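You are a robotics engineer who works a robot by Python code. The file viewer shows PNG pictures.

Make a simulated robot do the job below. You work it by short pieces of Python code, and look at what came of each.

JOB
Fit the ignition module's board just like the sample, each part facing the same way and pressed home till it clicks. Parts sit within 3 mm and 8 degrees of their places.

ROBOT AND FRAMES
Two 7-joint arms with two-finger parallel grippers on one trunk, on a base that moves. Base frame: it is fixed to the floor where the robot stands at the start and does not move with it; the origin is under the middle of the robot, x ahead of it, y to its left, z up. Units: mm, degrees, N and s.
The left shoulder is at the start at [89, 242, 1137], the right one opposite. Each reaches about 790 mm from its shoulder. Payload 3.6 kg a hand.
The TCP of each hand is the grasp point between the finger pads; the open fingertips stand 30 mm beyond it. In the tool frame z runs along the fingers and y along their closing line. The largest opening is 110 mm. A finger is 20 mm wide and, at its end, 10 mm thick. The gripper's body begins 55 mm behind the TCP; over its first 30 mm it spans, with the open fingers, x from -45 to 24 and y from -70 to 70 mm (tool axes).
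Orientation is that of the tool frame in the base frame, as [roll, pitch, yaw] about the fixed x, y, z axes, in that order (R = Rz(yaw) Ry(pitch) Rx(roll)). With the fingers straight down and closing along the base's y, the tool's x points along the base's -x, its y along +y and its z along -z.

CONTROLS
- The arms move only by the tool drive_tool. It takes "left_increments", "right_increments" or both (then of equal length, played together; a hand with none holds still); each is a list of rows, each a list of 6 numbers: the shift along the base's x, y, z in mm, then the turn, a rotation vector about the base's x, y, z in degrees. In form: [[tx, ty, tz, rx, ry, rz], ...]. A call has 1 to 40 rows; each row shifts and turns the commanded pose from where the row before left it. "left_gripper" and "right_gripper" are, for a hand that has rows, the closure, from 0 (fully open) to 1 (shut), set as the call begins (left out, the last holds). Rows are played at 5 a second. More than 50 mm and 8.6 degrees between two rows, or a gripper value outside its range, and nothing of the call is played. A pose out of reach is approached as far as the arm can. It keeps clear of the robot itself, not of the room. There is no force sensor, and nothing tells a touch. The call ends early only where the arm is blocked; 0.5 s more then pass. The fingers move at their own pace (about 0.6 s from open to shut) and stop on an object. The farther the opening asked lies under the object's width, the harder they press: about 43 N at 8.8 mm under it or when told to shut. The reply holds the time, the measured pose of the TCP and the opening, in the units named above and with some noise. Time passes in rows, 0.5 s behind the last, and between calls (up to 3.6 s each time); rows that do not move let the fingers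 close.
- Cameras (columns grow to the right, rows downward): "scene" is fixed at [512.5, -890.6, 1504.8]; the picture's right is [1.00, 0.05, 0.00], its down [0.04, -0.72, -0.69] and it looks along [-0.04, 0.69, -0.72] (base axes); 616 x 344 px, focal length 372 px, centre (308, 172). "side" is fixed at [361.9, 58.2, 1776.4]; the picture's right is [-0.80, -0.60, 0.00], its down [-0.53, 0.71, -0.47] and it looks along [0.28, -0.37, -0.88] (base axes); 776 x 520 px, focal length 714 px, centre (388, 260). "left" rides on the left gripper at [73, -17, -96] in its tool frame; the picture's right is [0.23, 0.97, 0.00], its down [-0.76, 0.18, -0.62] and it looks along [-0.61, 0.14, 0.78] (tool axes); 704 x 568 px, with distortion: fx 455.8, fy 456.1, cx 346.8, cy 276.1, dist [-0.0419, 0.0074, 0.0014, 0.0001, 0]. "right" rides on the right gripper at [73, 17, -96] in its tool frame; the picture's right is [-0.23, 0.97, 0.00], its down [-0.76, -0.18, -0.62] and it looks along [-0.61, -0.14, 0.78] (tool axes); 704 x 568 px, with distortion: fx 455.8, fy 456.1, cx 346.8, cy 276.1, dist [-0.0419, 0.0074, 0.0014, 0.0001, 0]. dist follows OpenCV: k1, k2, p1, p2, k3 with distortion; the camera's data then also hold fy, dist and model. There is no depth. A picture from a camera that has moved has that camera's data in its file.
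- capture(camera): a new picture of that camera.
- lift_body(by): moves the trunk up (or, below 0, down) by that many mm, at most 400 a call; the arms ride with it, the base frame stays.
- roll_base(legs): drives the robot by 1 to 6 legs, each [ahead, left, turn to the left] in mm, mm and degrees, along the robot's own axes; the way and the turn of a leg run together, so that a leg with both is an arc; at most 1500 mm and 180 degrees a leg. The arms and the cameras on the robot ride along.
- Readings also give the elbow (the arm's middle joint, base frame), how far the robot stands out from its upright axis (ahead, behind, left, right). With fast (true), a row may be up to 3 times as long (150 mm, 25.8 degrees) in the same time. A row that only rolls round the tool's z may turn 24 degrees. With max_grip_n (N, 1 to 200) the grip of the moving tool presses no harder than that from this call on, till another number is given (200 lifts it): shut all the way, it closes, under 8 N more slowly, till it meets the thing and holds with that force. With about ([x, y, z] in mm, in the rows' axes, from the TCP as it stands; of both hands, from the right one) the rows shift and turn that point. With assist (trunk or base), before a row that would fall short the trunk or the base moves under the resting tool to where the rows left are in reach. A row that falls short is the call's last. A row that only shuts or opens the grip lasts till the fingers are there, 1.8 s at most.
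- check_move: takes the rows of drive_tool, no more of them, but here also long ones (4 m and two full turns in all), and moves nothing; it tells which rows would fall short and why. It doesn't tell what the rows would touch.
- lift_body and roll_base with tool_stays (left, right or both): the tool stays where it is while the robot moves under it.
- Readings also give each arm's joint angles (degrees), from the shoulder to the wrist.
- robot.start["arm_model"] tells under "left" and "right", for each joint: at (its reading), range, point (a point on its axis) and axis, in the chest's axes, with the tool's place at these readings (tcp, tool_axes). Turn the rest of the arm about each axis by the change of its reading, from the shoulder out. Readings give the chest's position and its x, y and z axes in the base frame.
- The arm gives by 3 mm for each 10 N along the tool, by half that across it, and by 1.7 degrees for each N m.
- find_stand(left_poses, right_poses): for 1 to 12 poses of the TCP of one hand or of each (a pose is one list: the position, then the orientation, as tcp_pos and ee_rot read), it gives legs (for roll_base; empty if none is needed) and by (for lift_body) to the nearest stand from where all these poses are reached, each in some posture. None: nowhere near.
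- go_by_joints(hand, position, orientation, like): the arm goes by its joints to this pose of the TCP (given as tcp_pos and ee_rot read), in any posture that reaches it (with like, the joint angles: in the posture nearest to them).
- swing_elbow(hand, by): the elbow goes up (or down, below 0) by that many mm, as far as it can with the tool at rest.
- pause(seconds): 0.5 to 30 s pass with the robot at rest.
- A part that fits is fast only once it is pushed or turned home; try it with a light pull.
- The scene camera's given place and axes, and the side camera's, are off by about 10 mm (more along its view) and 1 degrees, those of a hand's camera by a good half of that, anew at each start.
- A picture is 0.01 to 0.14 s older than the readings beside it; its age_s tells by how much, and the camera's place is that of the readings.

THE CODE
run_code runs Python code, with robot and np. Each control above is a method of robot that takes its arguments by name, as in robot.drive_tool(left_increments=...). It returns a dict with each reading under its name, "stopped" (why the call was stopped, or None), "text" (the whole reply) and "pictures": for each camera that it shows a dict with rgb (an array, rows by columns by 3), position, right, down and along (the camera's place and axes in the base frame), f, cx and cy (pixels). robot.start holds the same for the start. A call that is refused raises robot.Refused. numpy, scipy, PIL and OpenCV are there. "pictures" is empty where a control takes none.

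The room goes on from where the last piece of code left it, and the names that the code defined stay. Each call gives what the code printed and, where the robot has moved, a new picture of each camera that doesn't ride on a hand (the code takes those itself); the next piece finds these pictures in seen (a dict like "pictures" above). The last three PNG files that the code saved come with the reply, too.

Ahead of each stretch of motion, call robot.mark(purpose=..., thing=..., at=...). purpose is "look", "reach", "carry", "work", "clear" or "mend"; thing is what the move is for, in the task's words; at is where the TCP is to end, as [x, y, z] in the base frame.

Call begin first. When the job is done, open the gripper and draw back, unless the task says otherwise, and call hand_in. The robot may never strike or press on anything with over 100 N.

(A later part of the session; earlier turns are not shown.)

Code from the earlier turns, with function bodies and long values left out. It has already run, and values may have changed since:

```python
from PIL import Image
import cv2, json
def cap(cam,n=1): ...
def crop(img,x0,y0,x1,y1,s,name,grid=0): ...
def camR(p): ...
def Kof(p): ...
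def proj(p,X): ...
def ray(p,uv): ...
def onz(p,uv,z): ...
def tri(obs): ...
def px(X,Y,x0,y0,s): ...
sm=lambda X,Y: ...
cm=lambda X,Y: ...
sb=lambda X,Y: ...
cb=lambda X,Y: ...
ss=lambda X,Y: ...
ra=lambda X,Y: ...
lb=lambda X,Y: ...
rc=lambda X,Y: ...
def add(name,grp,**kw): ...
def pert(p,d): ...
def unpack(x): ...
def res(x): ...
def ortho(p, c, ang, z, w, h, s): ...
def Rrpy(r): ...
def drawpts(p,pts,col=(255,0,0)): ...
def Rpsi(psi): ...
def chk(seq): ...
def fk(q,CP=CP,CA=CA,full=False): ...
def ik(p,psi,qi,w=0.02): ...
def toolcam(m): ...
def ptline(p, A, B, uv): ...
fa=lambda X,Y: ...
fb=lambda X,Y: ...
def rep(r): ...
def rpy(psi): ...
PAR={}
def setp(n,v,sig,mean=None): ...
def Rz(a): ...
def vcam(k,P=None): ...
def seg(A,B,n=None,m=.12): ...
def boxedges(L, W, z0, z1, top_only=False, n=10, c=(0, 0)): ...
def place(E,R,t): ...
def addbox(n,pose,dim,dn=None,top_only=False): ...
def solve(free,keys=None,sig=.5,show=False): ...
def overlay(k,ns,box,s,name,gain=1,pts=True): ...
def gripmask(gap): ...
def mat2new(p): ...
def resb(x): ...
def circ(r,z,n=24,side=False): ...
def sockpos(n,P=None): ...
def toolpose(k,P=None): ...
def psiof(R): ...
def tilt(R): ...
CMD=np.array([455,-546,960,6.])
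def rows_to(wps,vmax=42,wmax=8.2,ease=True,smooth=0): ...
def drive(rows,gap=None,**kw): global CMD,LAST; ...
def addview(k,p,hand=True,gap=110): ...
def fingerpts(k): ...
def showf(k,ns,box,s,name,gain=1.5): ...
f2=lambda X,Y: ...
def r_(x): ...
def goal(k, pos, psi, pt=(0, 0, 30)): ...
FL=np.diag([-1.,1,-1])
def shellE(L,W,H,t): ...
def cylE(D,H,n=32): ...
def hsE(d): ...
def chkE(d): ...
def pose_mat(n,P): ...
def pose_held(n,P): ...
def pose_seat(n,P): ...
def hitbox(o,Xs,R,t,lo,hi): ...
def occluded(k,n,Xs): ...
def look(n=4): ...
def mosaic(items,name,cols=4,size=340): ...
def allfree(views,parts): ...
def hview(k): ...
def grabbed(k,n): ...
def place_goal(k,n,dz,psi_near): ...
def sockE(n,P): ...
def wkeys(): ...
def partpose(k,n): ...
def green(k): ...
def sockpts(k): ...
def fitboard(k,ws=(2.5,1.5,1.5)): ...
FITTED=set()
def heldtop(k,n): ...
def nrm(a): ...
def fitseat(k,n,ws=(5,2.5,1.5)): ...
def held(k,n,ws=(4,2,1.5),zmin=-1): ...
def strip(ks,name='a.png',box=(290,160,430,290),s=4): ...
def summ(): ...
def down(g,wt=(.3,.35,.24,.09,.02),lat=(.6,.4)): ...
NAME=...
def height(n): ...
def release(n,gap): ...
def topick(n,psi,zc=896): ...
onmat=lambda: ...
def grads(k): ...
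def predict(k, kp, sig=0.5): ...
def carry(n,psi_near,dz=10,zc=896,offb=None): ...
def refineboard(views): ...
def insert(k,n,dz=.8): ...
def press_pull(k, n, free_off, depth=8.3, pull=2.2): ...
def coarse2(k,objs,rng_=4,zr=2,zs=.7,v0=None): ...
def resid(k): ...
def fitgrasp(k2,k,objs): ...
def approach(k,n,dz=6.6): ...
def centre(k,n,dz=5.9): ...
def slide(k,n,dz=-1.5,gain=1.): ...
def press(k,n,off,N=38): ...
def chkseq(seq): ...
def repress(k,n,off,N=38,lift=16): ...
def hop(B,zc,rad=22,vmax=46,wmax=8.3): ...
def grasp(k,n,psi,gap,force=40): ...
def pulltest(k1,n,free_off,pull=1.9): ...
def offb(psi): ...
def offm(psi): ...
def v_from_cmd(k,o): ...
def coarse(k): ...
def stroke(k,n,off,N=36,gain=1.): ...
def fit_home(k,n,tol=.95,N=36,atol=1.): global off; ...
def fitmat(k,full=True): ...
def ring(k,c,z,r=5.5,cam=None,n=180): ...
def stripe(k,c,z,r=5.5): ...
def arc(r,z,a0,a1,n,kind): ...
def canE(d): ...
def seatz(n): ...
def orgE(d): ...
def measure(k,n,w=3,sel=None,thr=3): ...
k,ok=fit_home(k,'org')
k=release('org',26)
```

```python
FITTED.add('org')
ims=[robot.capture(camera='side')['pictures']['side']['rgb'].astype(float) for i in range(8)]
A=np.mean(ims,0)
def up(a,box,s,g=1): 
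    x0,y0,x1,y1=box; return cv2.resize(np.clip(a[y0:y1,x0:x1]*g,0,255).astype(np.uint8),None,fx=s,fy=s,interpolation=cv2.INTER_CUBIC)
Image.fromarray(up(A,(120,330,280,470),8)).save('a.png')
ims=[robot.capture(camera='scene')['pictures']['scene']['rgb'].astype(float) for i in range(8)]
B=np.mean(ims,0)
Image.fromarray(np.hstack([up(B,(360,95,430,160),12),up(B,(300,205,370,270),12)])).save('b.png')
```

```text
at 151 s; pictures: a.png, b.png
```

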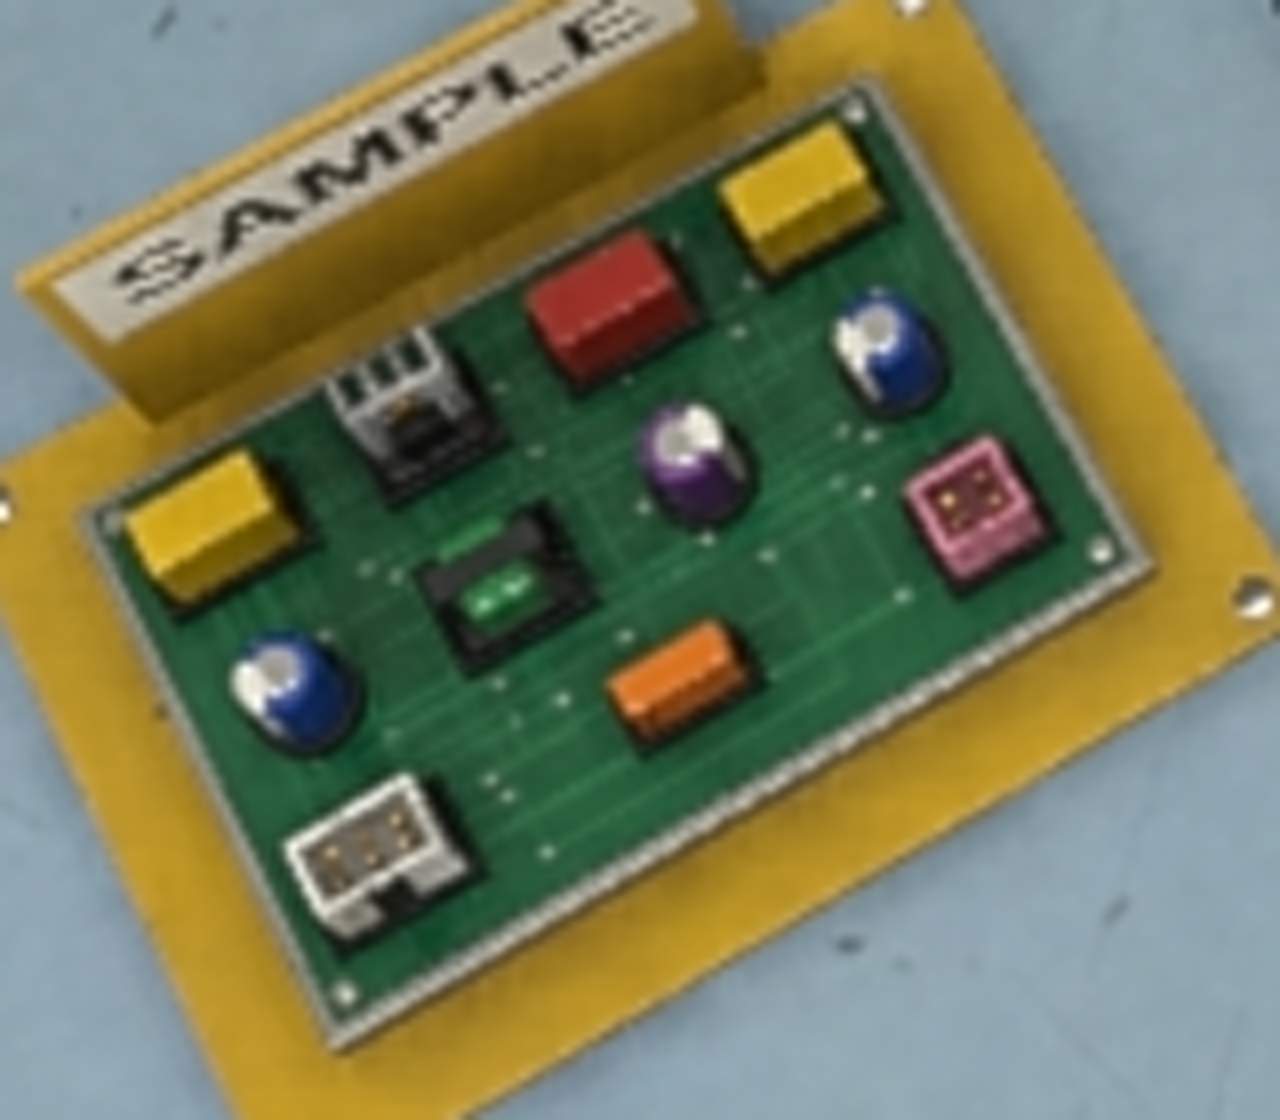

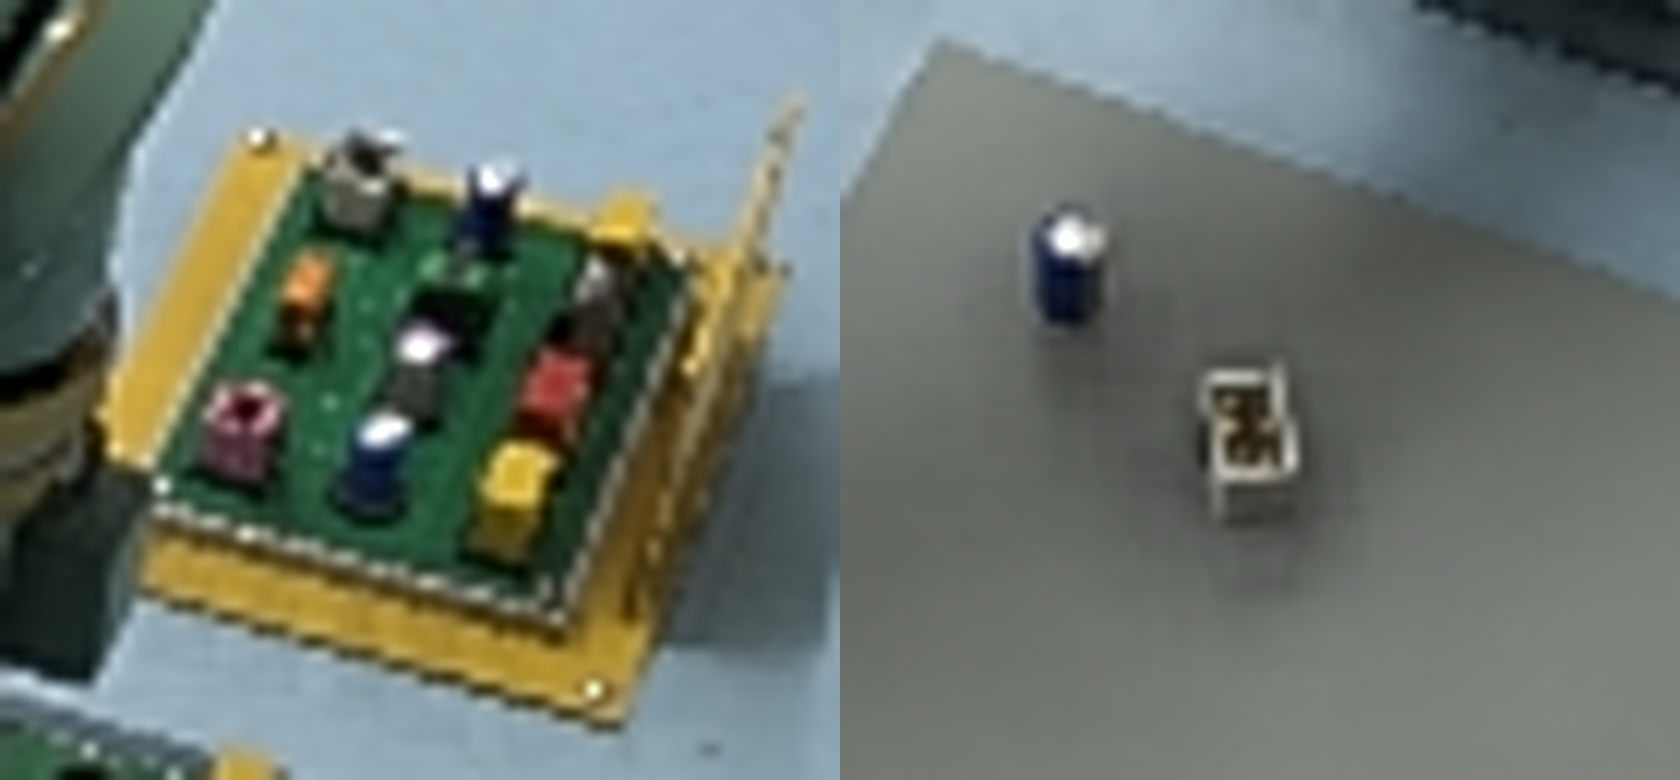

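```python
n='wht'; psi=PAR[n][2]-90; OFFM=offm(psi)+[.5,-.5,0,0]; print(PAR[n],PAR['d_wht'])
k=topick(n,psi,zc=895); fitmat(k); print(resid(k)); print(PAR[n],PAR['d_wht'])
overlay(k,['mat']+onmat(),(0,0,704,568),2,'a.png',1.2); overlay(k,['wht'],(300,140,410,240),9,'b.png',1.2)
```

```text
[ 560.83 -436.66  100.01] [22.08 14.03 17.5   1.39]
13 every row is in reach
t 153.4 cmd [ 560.33 -433.35  861.38   10.01] tcp [560.4, -435.0, 861.8] rot [-179.9, -0.2, -169.9] gap 26.0 stopped None
R97 tool [ 562.75 -437.58  863.22] 10.07 tilt [-0.43 -0.  ]
R97 score 10.3 [ 1.12 -1.19  0.7 ] tool-cmd [ 1.41 -3.84  0.69] 0.07 tilt [-0.4  -0.09]
{'mat': (45, 0.07), 'wht': (89, 0.31), 'bB': (68, 0.13)}
[ 560.82 -436.65  100.01] [22.08 14.02 17.53  1.39]
at 153 s; pictures: scene, side, a.png, b.png
```

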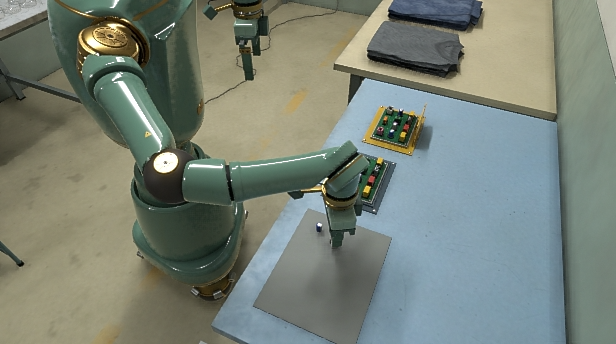

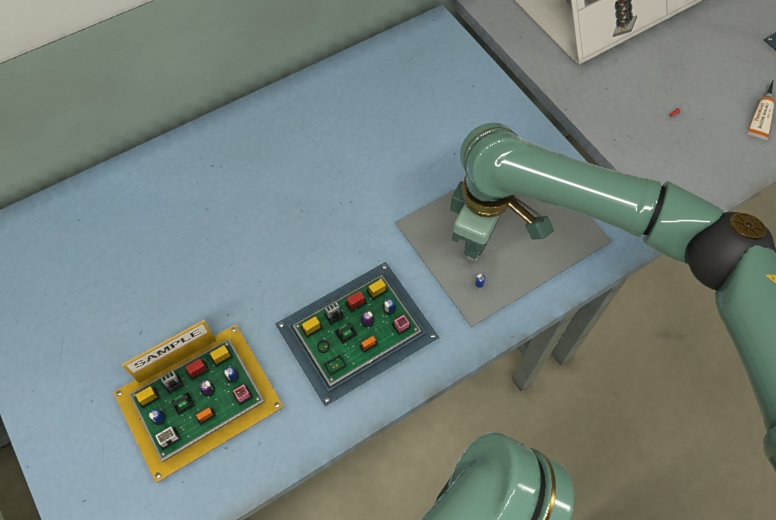

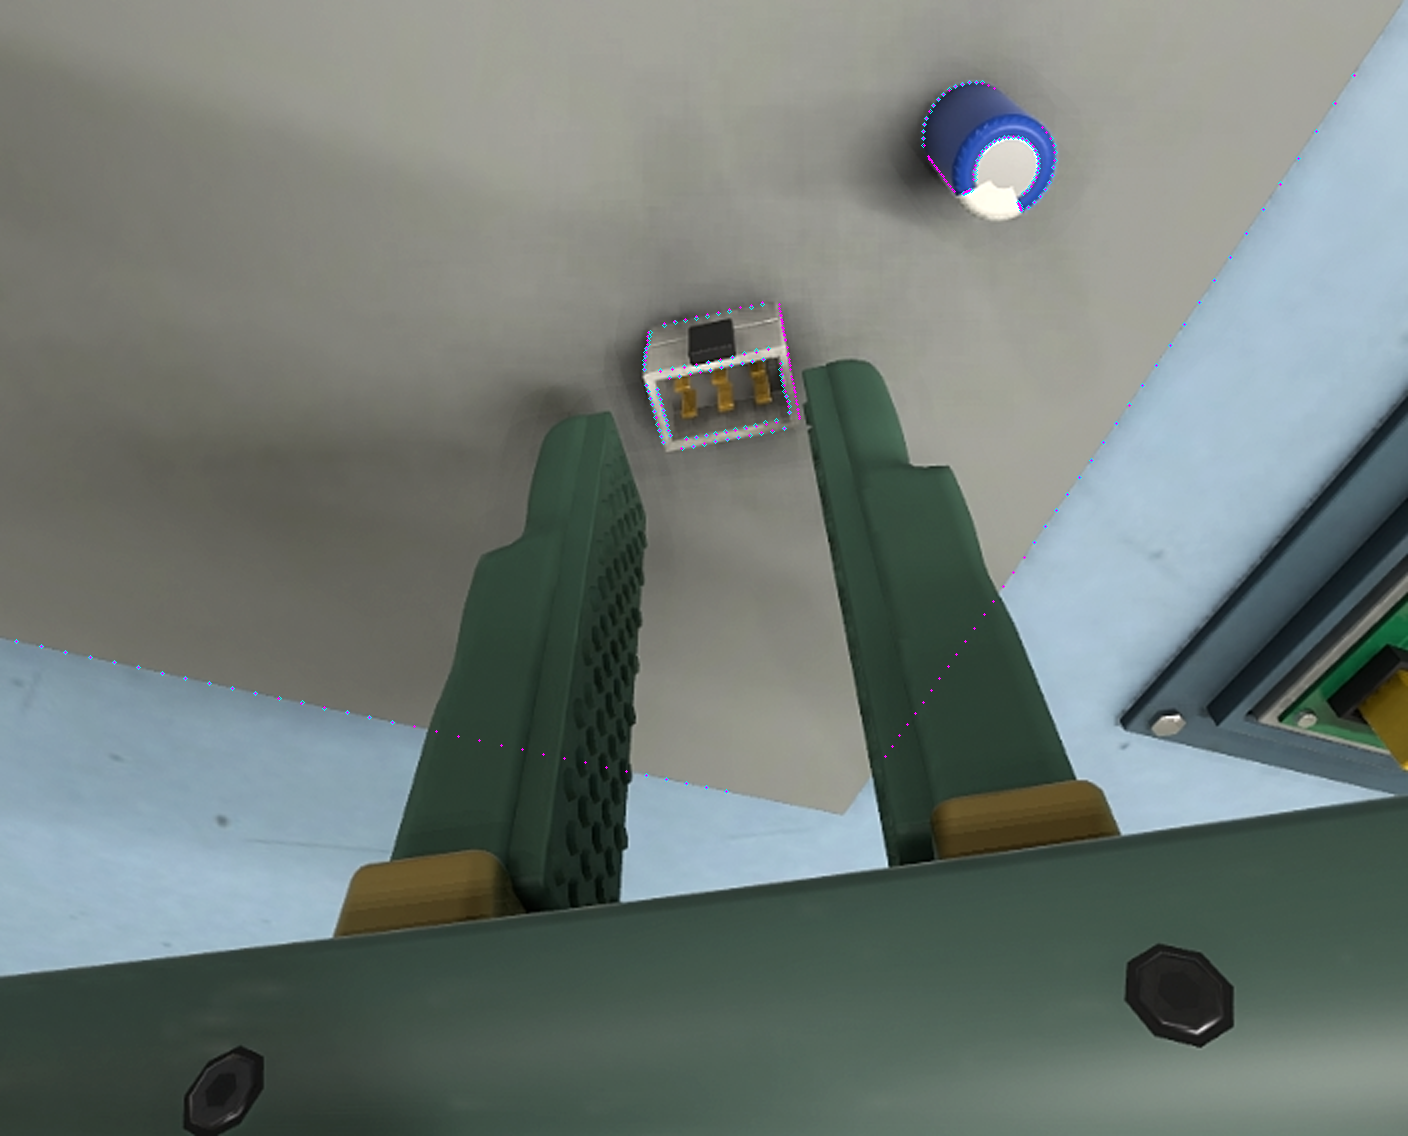

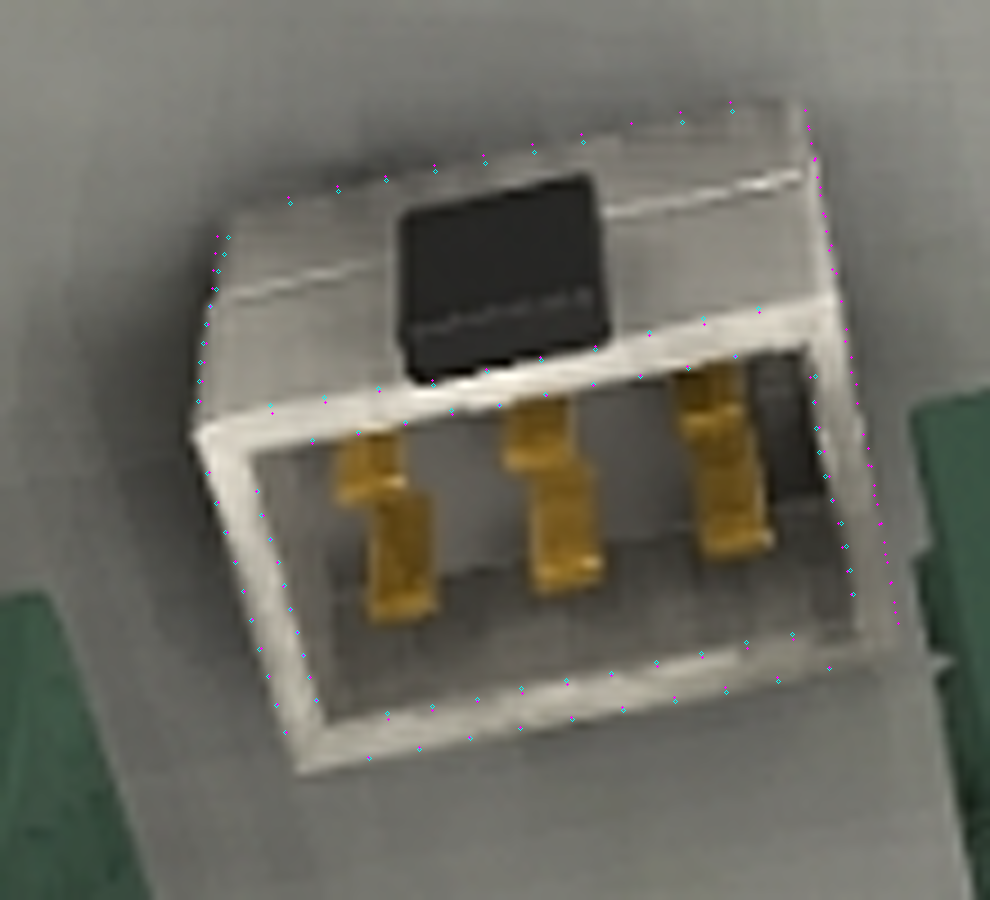

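```python
k=grasp(k,'wht',PAR['wht'][2]-90,34)
```

```text
step [ -0.97   0.74 -20.19  -0.07]
t 154.8 cmd [ 559.36 -432.61  841.2     9.94] tcp [559.4, -432.7, 842.4] rot [-179.9, -0.2, -169.9] gap 33.8 stopped None
R98 tool [ 561.69 -435.47  843.69] 10.14 tilt [-0.42  0.1 ]
R98 height [40.19] tool-cmd [ 1.71 -2.42  1.38] {'mat': (41, 0.13), 'wht': (90, 0.37), 'bB': (68, 0.2)}
part in hand before closing [ -0.58  -1.3  -40.2 ]
t 155.4 cmd [ 559.56 -433.7   841.2     9.94] tcp [560.6, -435.1, 840.8] rot [-179.9, -0.2, -169.9] gap 20.6 stopped None
R99 tool [ 561.61 -437.34  843.38] 10.06 tilt [-0.4   0.02]
height change -0.5384824062998632 {'mat': (41, 0.07), 'bB': (68, 0.16)}
expected [ -1.02  -0.22 -39.36   0.     0.    89.95]
held wht [ -0.23  -0.19 -39.37   0.15  -0.46  89.29]
at 155 s; pictures: scene, side, b.png, a.png
```

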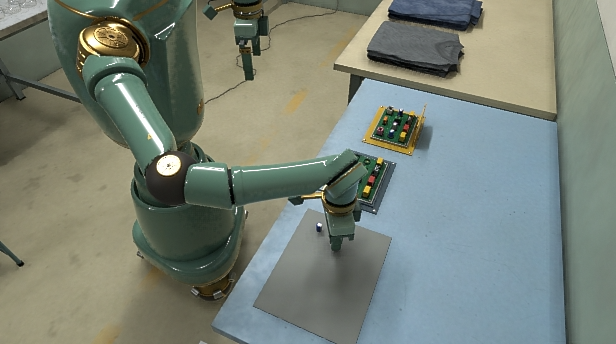

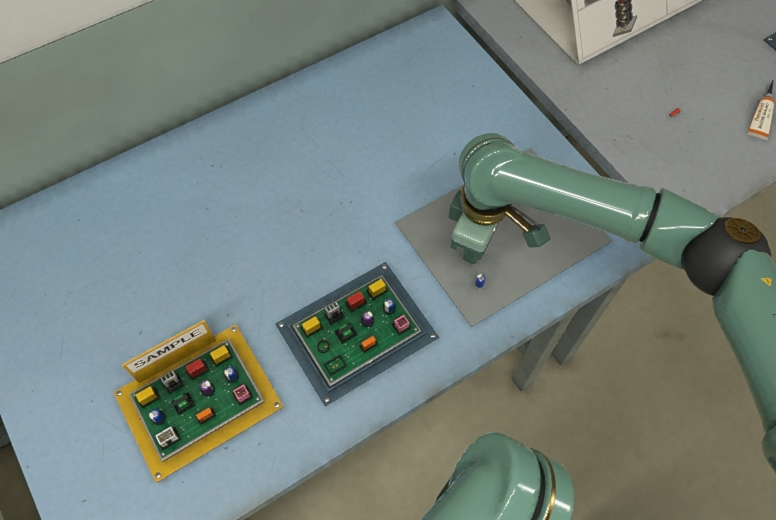

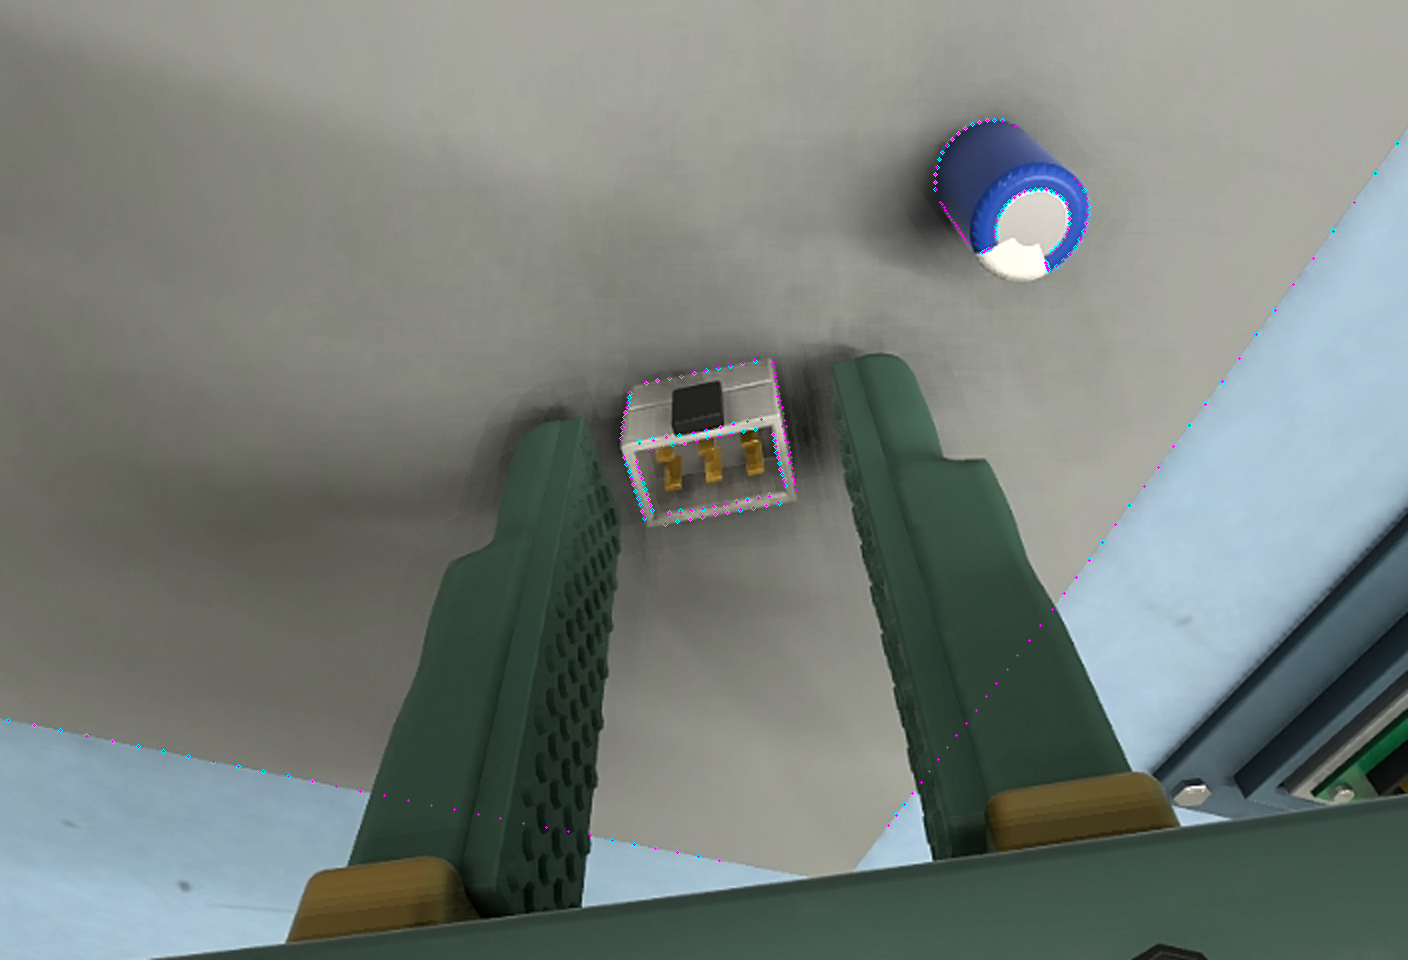

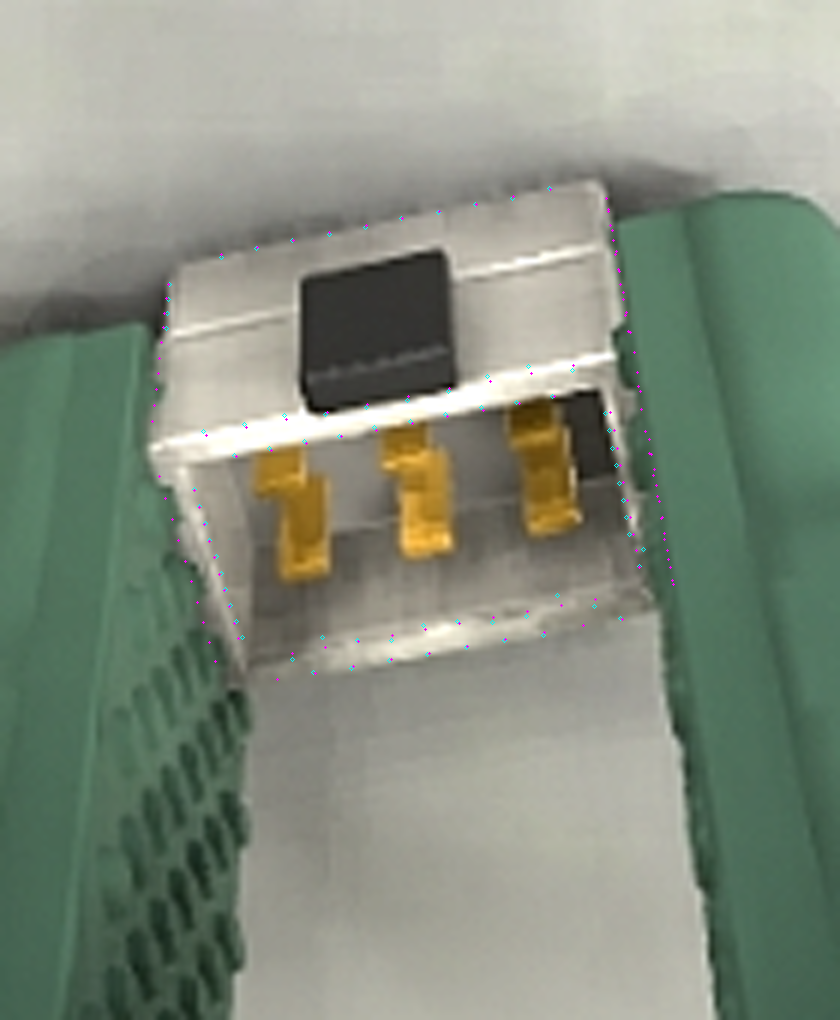

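```python
p,R=toolpose(k); print('from scene',(R@FL).T@(np.r_[PAR['wht'][:2],PAR['zm']]-p), PAR['h_wht'])
k=carry('wht',-21,dz=8.5,zc=897,offb=np.array([1.0,-1.9,1.7,0])); print(resid(k))
```

```text
from scene [ -0.5   -0.18 -39.77] [ -0.23  -0.19 -39.37   0.15  -0.46  89.29]
15 every row is in reach
t 158.5 cmd [ 616.84 -163.53  860.07  -20.25] tcp [618.8, -165.8, 861.8] rot [-180.0, 0.2, 160.0] gap 20.6 stopped None
R100 tool [ 618.61 -168.29  863.33] -20.0 tilt [-0.34 -0.18]
R100 score 0.12 n 510 med 0.25 v [ 2.07 -0.63 -1.1   0.15 -0.1   0.1 ] tool-cmd [ 1.59 -2.41  3.51] 0.12 tilt [-0.27 -0.04]
held wht [ -0.26  -0.2  -39.37   0.15  -0.4   89.94]
part in socket frame [-0.43 -0.8  10.32] angles [-0.54  0.08  0.77]
{'s_yL': (22, 0.24), 's_hs': (1, 0.57), 's_red': (3, 0.73), 's_yR': (29, 0.34), 's_bL': (24, 0.21), 's_pur': (12, 0.24), 's_bR': (12, 0.18), 's_wht': (20, 0.15), 's_org': (33, 0.25), 's_pnk': (23, 0.28), 'b_yB': (64, 0.52), 'b_yA': (37, 0.31), 'b_red': (22, 0.88), 'b_org': (60, 0.09), 'b_bA': (82, 0.15), 'b_pur': (66, 0.37)}
at 159 s; pictures: scene, side, a.png, b.png
```

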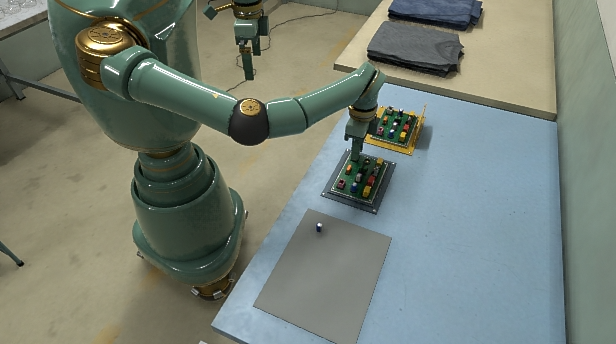

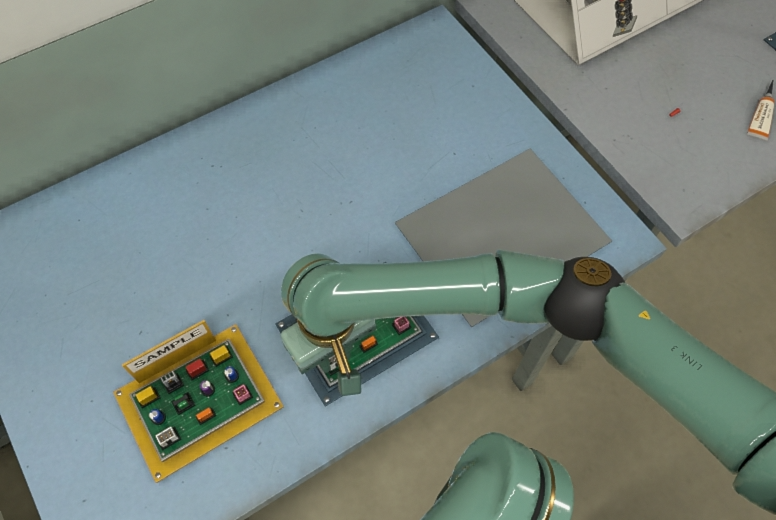

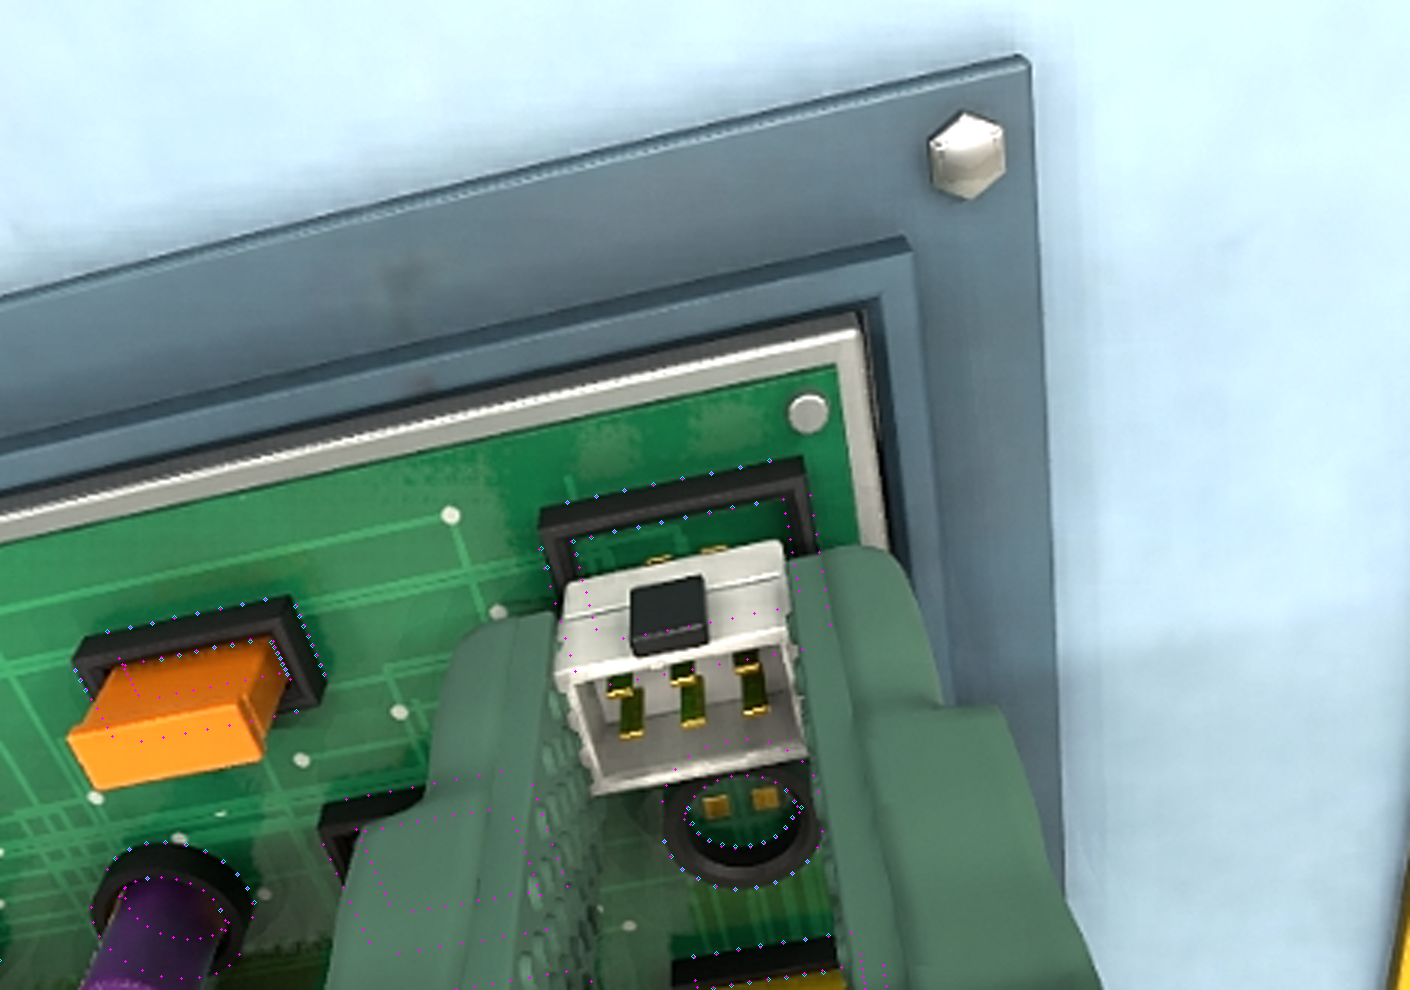

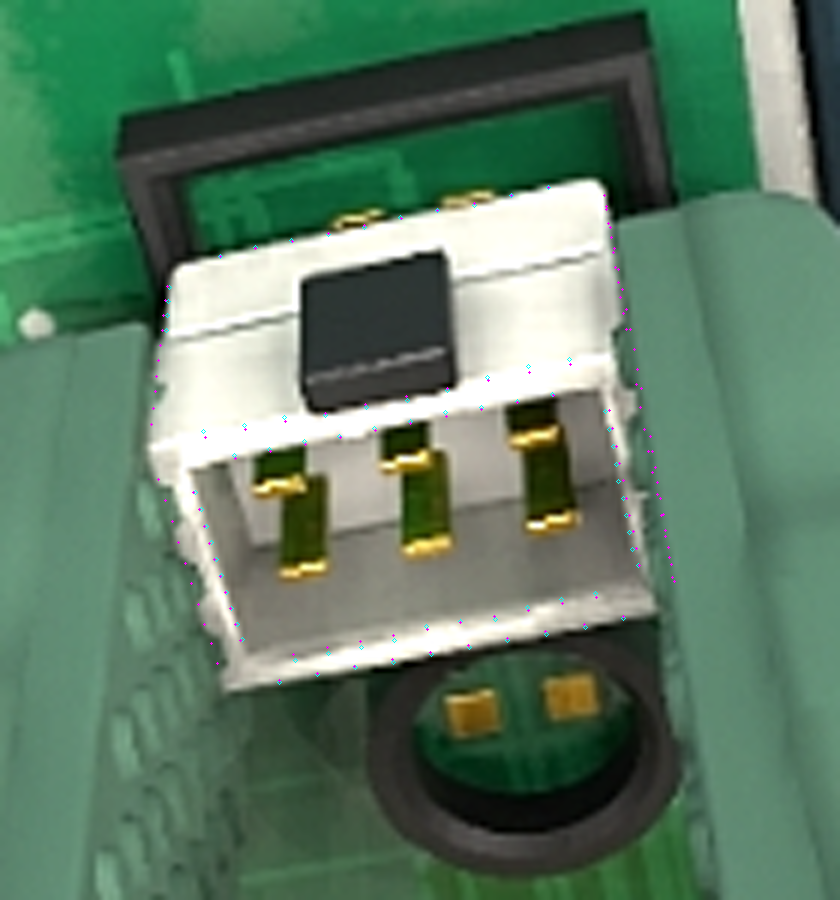

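```python
k,ok=fit_home(k,'wht'); print(ok)
```

```text
part in socket frame [-0.43 -0.8  10.32] angles [-0.54  0.08  0.77]
step [-0.59  0.69 -3.82 -0.77]
t 159.0 cmd [ 616.25 -162.85  856.26  -21.02] tcp [617.9, -164.1, 856.8] rot [180.0, 0.2, 159.0] gap 20.6 stopped None
R101 tool [ 618.83 -167.49  859.42] -20.87 tilt [-0.32 -0.29]
R101 score 0.12 n 509 med 0.27 v [ 2.01 -1.58 -0.66  0.24 -0.26  0.12] tool-cmd [ 1.7  -2.3   2.38] -0.11 tilt [-0.29 -0.02]
part in socket frame [ 0.12 -0.05  5.37] angles [-0.52  0.11 -0.22]
part in socket frame [ 0.12 -0.05  5.37] angles [-0.52  0.11 -0.22]
part in socket frame [ 0.12 -0.05  5.37] angles [-0.52  0.11 -0.22]
t 160.7 cmd [ 616.16 -162.94  840.19  -20.84] tcp [617.8, -163.2, 852.4] rot [179.7, 0.5, 159.0] gap 20.6 stopped None
R102 tool [ 617.43 -166.27  853.11] -20.91 tilt [-0.28 -0.48]
R102 score 0.12 n 498 med 0.28 v [ 1.7   0.4  -0.9   0.16 -0.25  0.21] tool-cmd [ 1.49 -2.06 13.67] -0.38 tilt [-0.24 -0.31]
part in socket frame [0.25 0.1  0.59] angles [-0.78 -0.04 -0.32]
part in socket frame [0.25 0.1  0.59] angles [-0.78 -0.04 -0.32]
t 162.2 cmd [ 616.16 -162.94  853.47  -20.84] tcp [617.3, -164.4, 854.6] rot [180.0, 0.2, 159.2] gap 20.6 stopped None
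R103 tool [ 618.09 -166.39  856.59] -20.93 tilt [-0.4  -0.28]
R103 score 0.12 n 511 med 0.3 v [ 1.76 -0.85 -0.86  0.21 -0.2   0.16] tool-cmd [ 1.38 -1.47  2.97] -0.34 tilt [-0.33 -0.08]
part in socket frame [0.65 0.54 3.18] angles [-0.59  0.13 -0.27]
rose 2.59 under -2.0 N
False
at 162 s; pictures: scene, side, a.png
```

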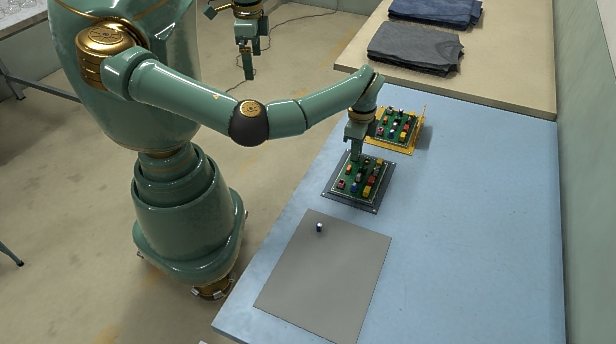

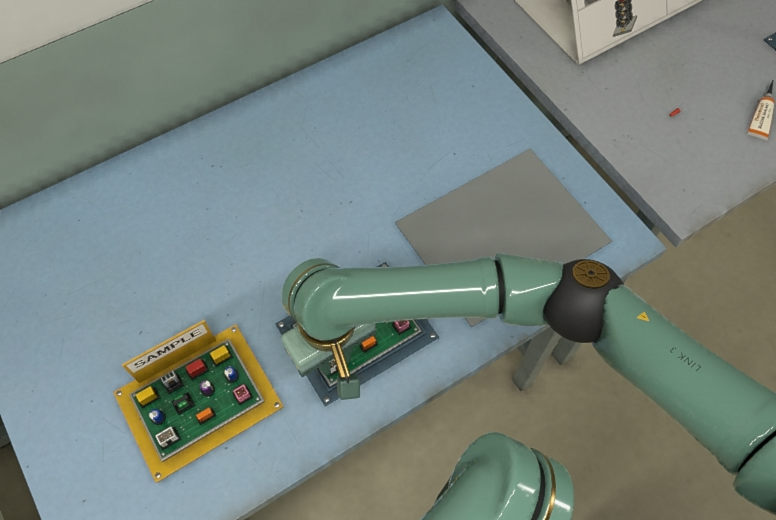

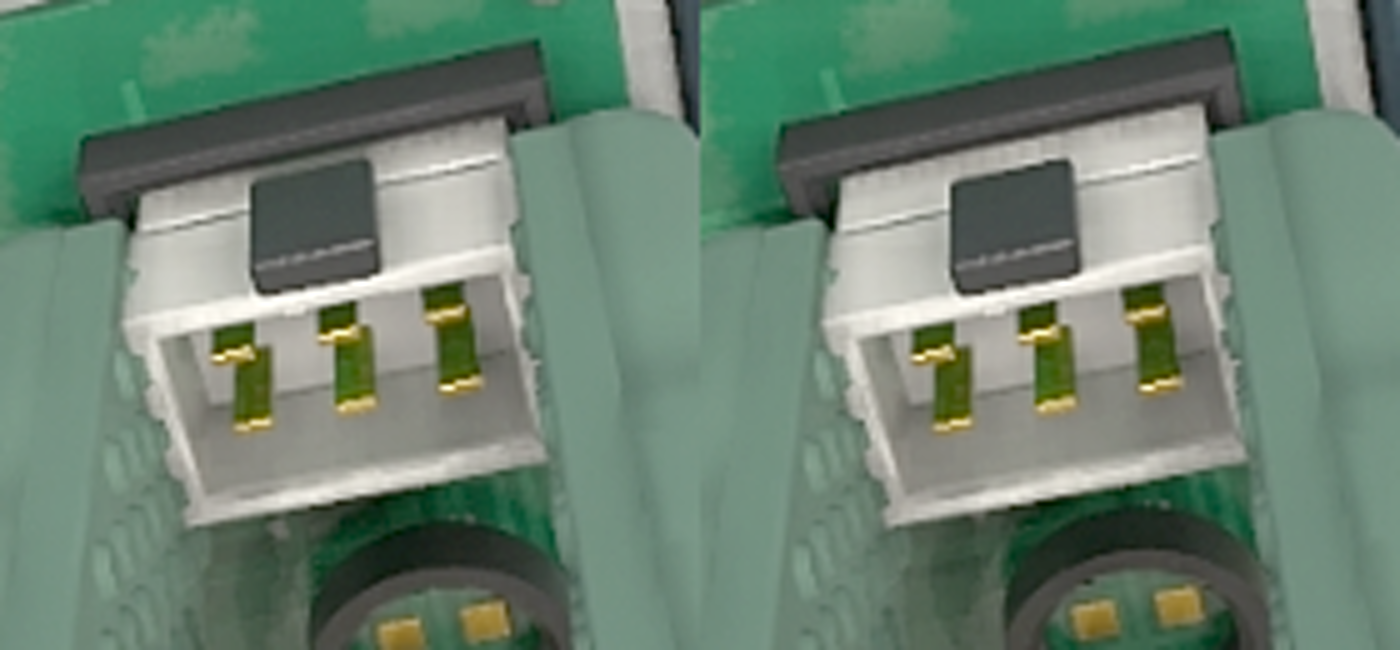

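```python
n='wht'
robot.mark(purpose='work',thing=NAME[n],at=[float(CMD[0]),float(CMD[1]),float(CMD[2]-3)])
off=2.7
k,go=repress(k,n,off,N=40); print(go)
if go:
    e,a=partpose(k,n); print('force',(toolpose(k)[0][2]-CMD[2]-off)/.3); strip([k],s=6)
```

```text
part in socket frame [0.65 0.54 3.18] angles [-0.59  0.13 -0.27]
t 163.8 cmd [ 616.35 -163.5   856.67  -20.84] tcp [618.4, -164.6, 856.6] rot [180.0, 0.1, 159.2] gap 20.6 stopped None
R104 tool [ 618.28 -167.45  858.8 ] -20.92 tilt [-0.26 -0.21]
R104 score 0.12 n 504 med 0.26 v [ 2.12 -0.99 -0.61  0.16 -0.28  0.14] tool-cmd [ 1.61 -1.87  1.79] -0.35 tilt [-0.28 -0.01]
part in socket frame [-0.08 -0.14  5.19] angles [-0.51  0.11 -0.29]
t 165.5 cmd [ 616.27 -163.4   838.67  -20.84] tcp [617.7, -164.4, 852.3] rot [-180.0, 0.6, 159.1] gap 20.6 stopped None
R105 tool [ 616.51 -167.89  854.09] -20.96 tilt [-0.5  -0.49]
R105 score 0.12 n 500 med 0.3 v [ 3.59 -0.08 -0.26  0.28 -0.19  0.17] tool-cmd [ 1.44 -1.47 15.2 ] -0.38 tilt [-0.38 -0.24]
True
part in socket frame [0.3 0.1 0.6] angles [-0.76  0.11 -0.31]
force 41.67650240126871
at 166 s; pictures: scene, side, a.png
```

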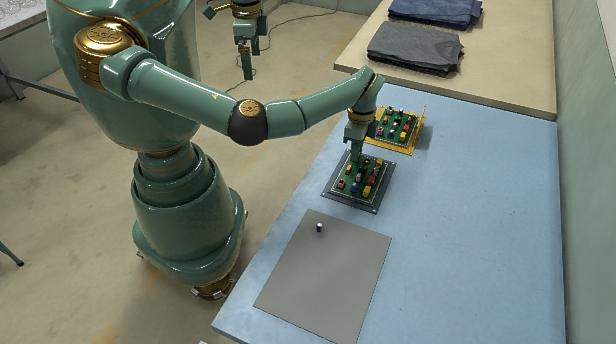

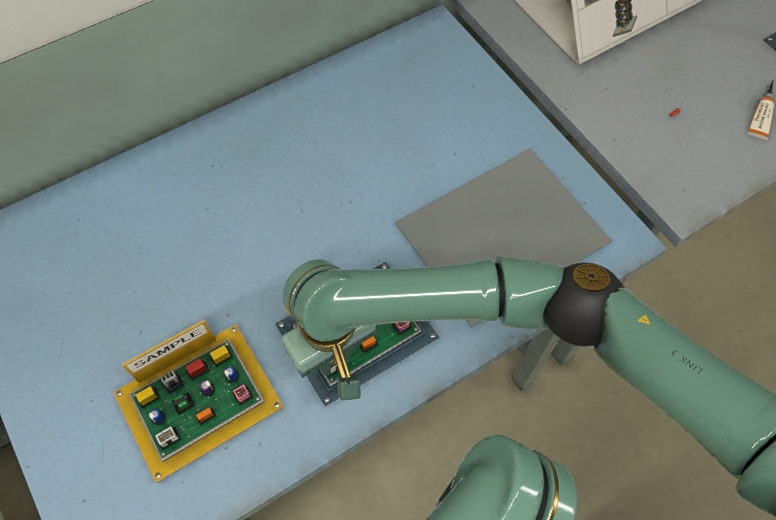

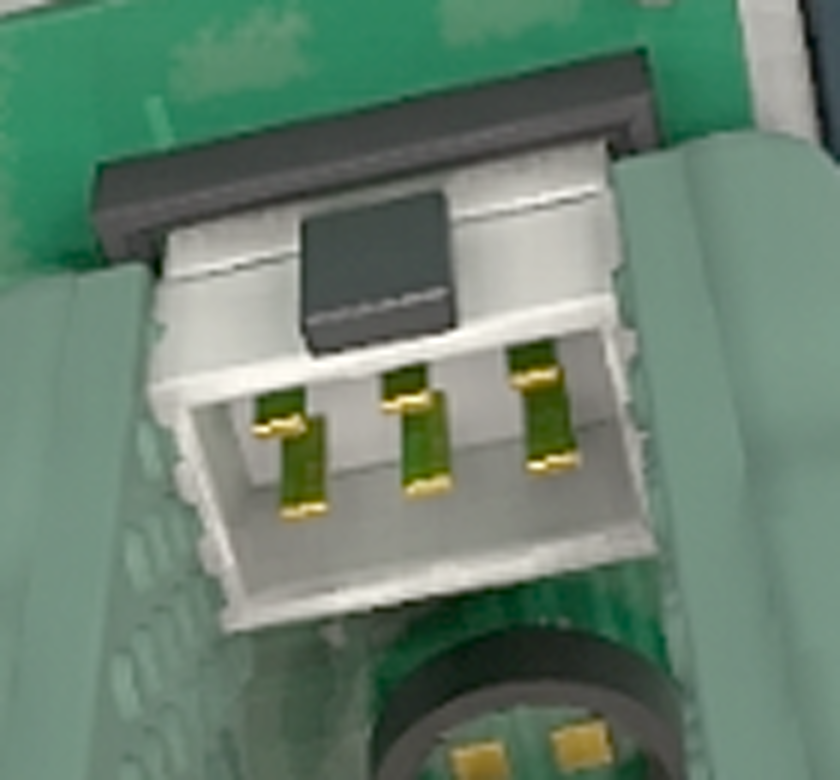

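```python
off=2.4
k,ok=pulltest(k,'wht',off); print(ok)
```

```text
part in socket frame [0.3 0.1 0.6] angles [-0.76  0.11 -0.31]
t 167.0 cmd [ 616.27 -163.4   853.47  -20.84] tcp [617.9, -164.5, 852.7] rot [-180.0, 0.2, 159.0] gap 20.6 stopped None
R106 tool [ 618.65 -166.25  854.36] -20.89 tilt [-0.16 -0.24]
R106 score 0.12 n 501 med 0.28 v [ 1.5  -0.99 -0.53  0.15 -0.38  0.01] tool-cmd [ 1.64 -1.5   0.49] -0.29 tilt [-0.32  0.05]
part in socket frame [0.3 0.1 0.7] angles [-0.47  0.16 -0.22]
rose 0.1 under 6.4 N
True
at 167 s; pictures: scene, side, a.png
```

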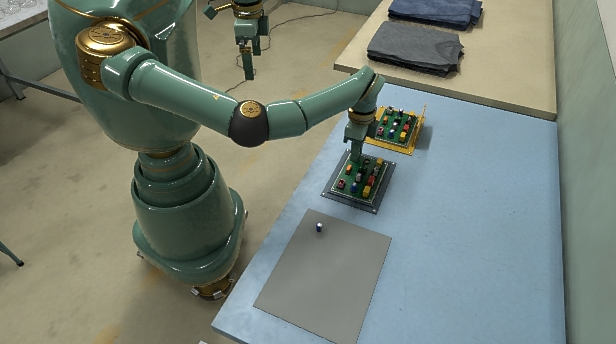

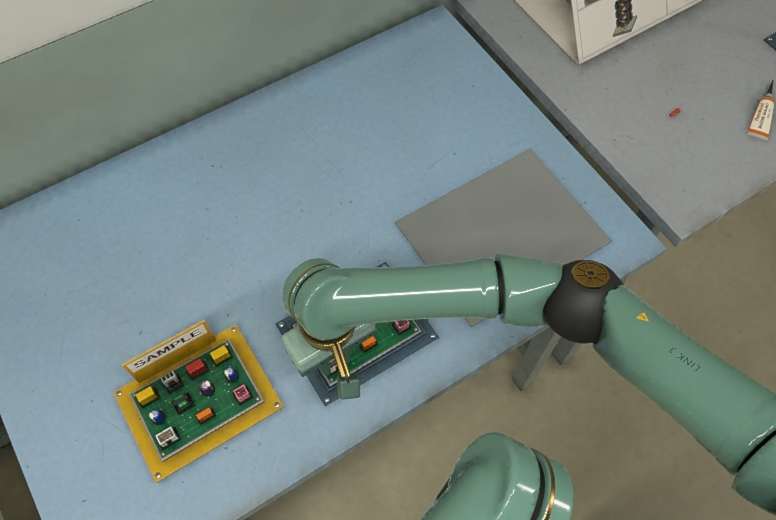

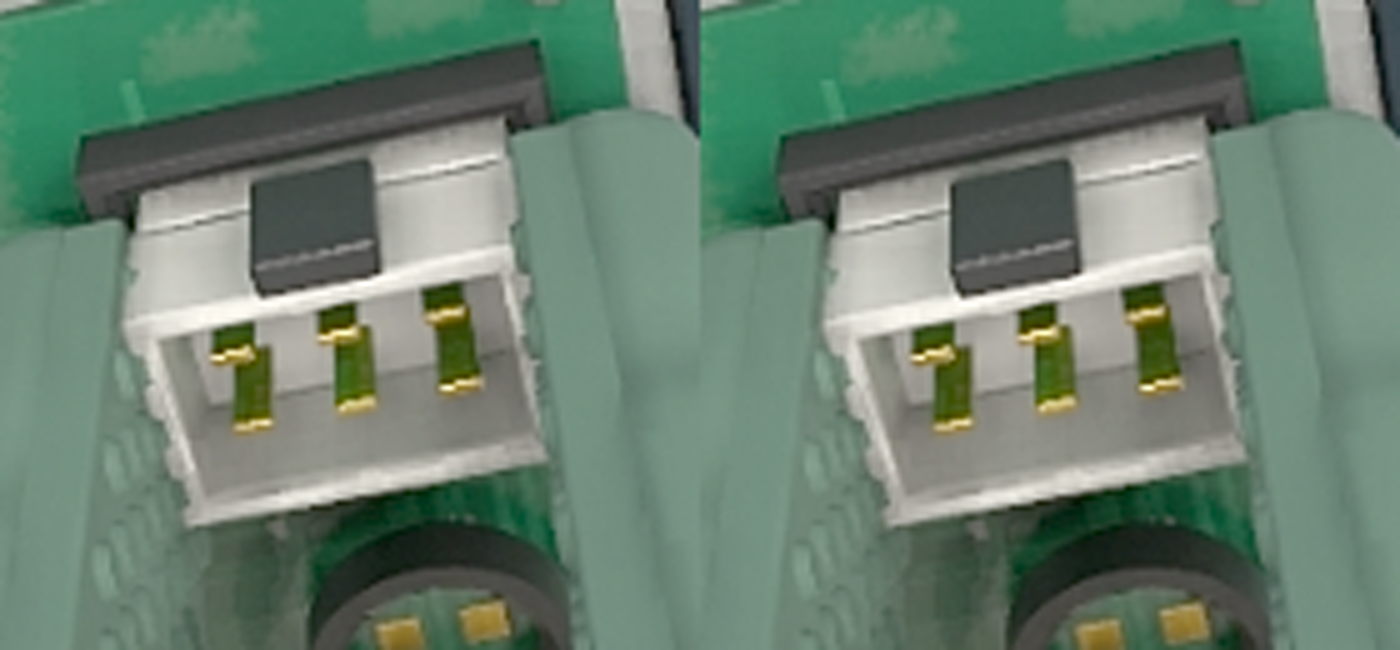

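```python
k=release('wht',28); z=seatz('wht'); overlay(k,['b_wht','s_wht'],(280,150,440,290),7,'a.png',1.3); print(resid(k))
print(PAR['bB'],PAR['d_can'],PAR['h_bA'],PAR['b_bA'],PAR['b_pur'],sockpos('bL'),sockpos('wht'),sockpos('yL'),sockpos('chk'))
```

```text
t 167.7 cmd [ 616.27 -163.4   853.47  -20.84] tcp [615.7, -163.8, 854.7] rot [-180.0, 0.1, 159.0] gap 27.9 stopped None
R107 tool [ 617.67 -166.42  856.05] -21.0 tilt [-0.19 -0.12]
R107 score 0.13 n 509 med 0.3 v [ 2.   -0.83 -0.77  0.15 -0.13  0.07] tool-cmd [ 1.21 -0.82  2.46] -0.29 tilt [-0.16  0.04]
seat wht [ 0.24  0.05  0.73 -0.51  0.11 -0.09]
  centred height wht 0.33 yaw -0.2
{'s_yL': (23, 0.41), 's_hs': (8, 0.2), 's_red': (1, 0.98), 's_yR': (25, 0.41), 's_bL': (43, 0.33), 's_pur': (9, 0.31), 's_bR': (13, 0.23), 's_wht': (8, 0.12), 's_org': (34, 0.18), 's_pnk': (25, 0.23), 'b_yB': (67, 0.37), 'b_yA': (39, 0.22), 'b_red': (8, 0.73), 'b_org': (59, 0.12), 'b_bA': (82, 0.29), 'b_pur': (65, 0.45), 'b_wht': (77, 0.25)}
[ 526.7  -399.    -17.25] [12.83 21.48  4.18 12.78 20.86 45.46  6.66] [  1.    -0.37 -39.14   0.1   -0.03  89.01] [ 0.16  0.11  0.89 -0.47  0.21  0.56] [  0.05   0.12   0.95  -0.36   0.14 179.34] [ 648.56 -177.35  813.9 ] [ 617.55 -165.53  813.9 ] [ 679.57 -189.23  813.9 ] [ 635.24 -212.13  813.9 ]
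at 168 s; pictures: scene, side, a.png
```

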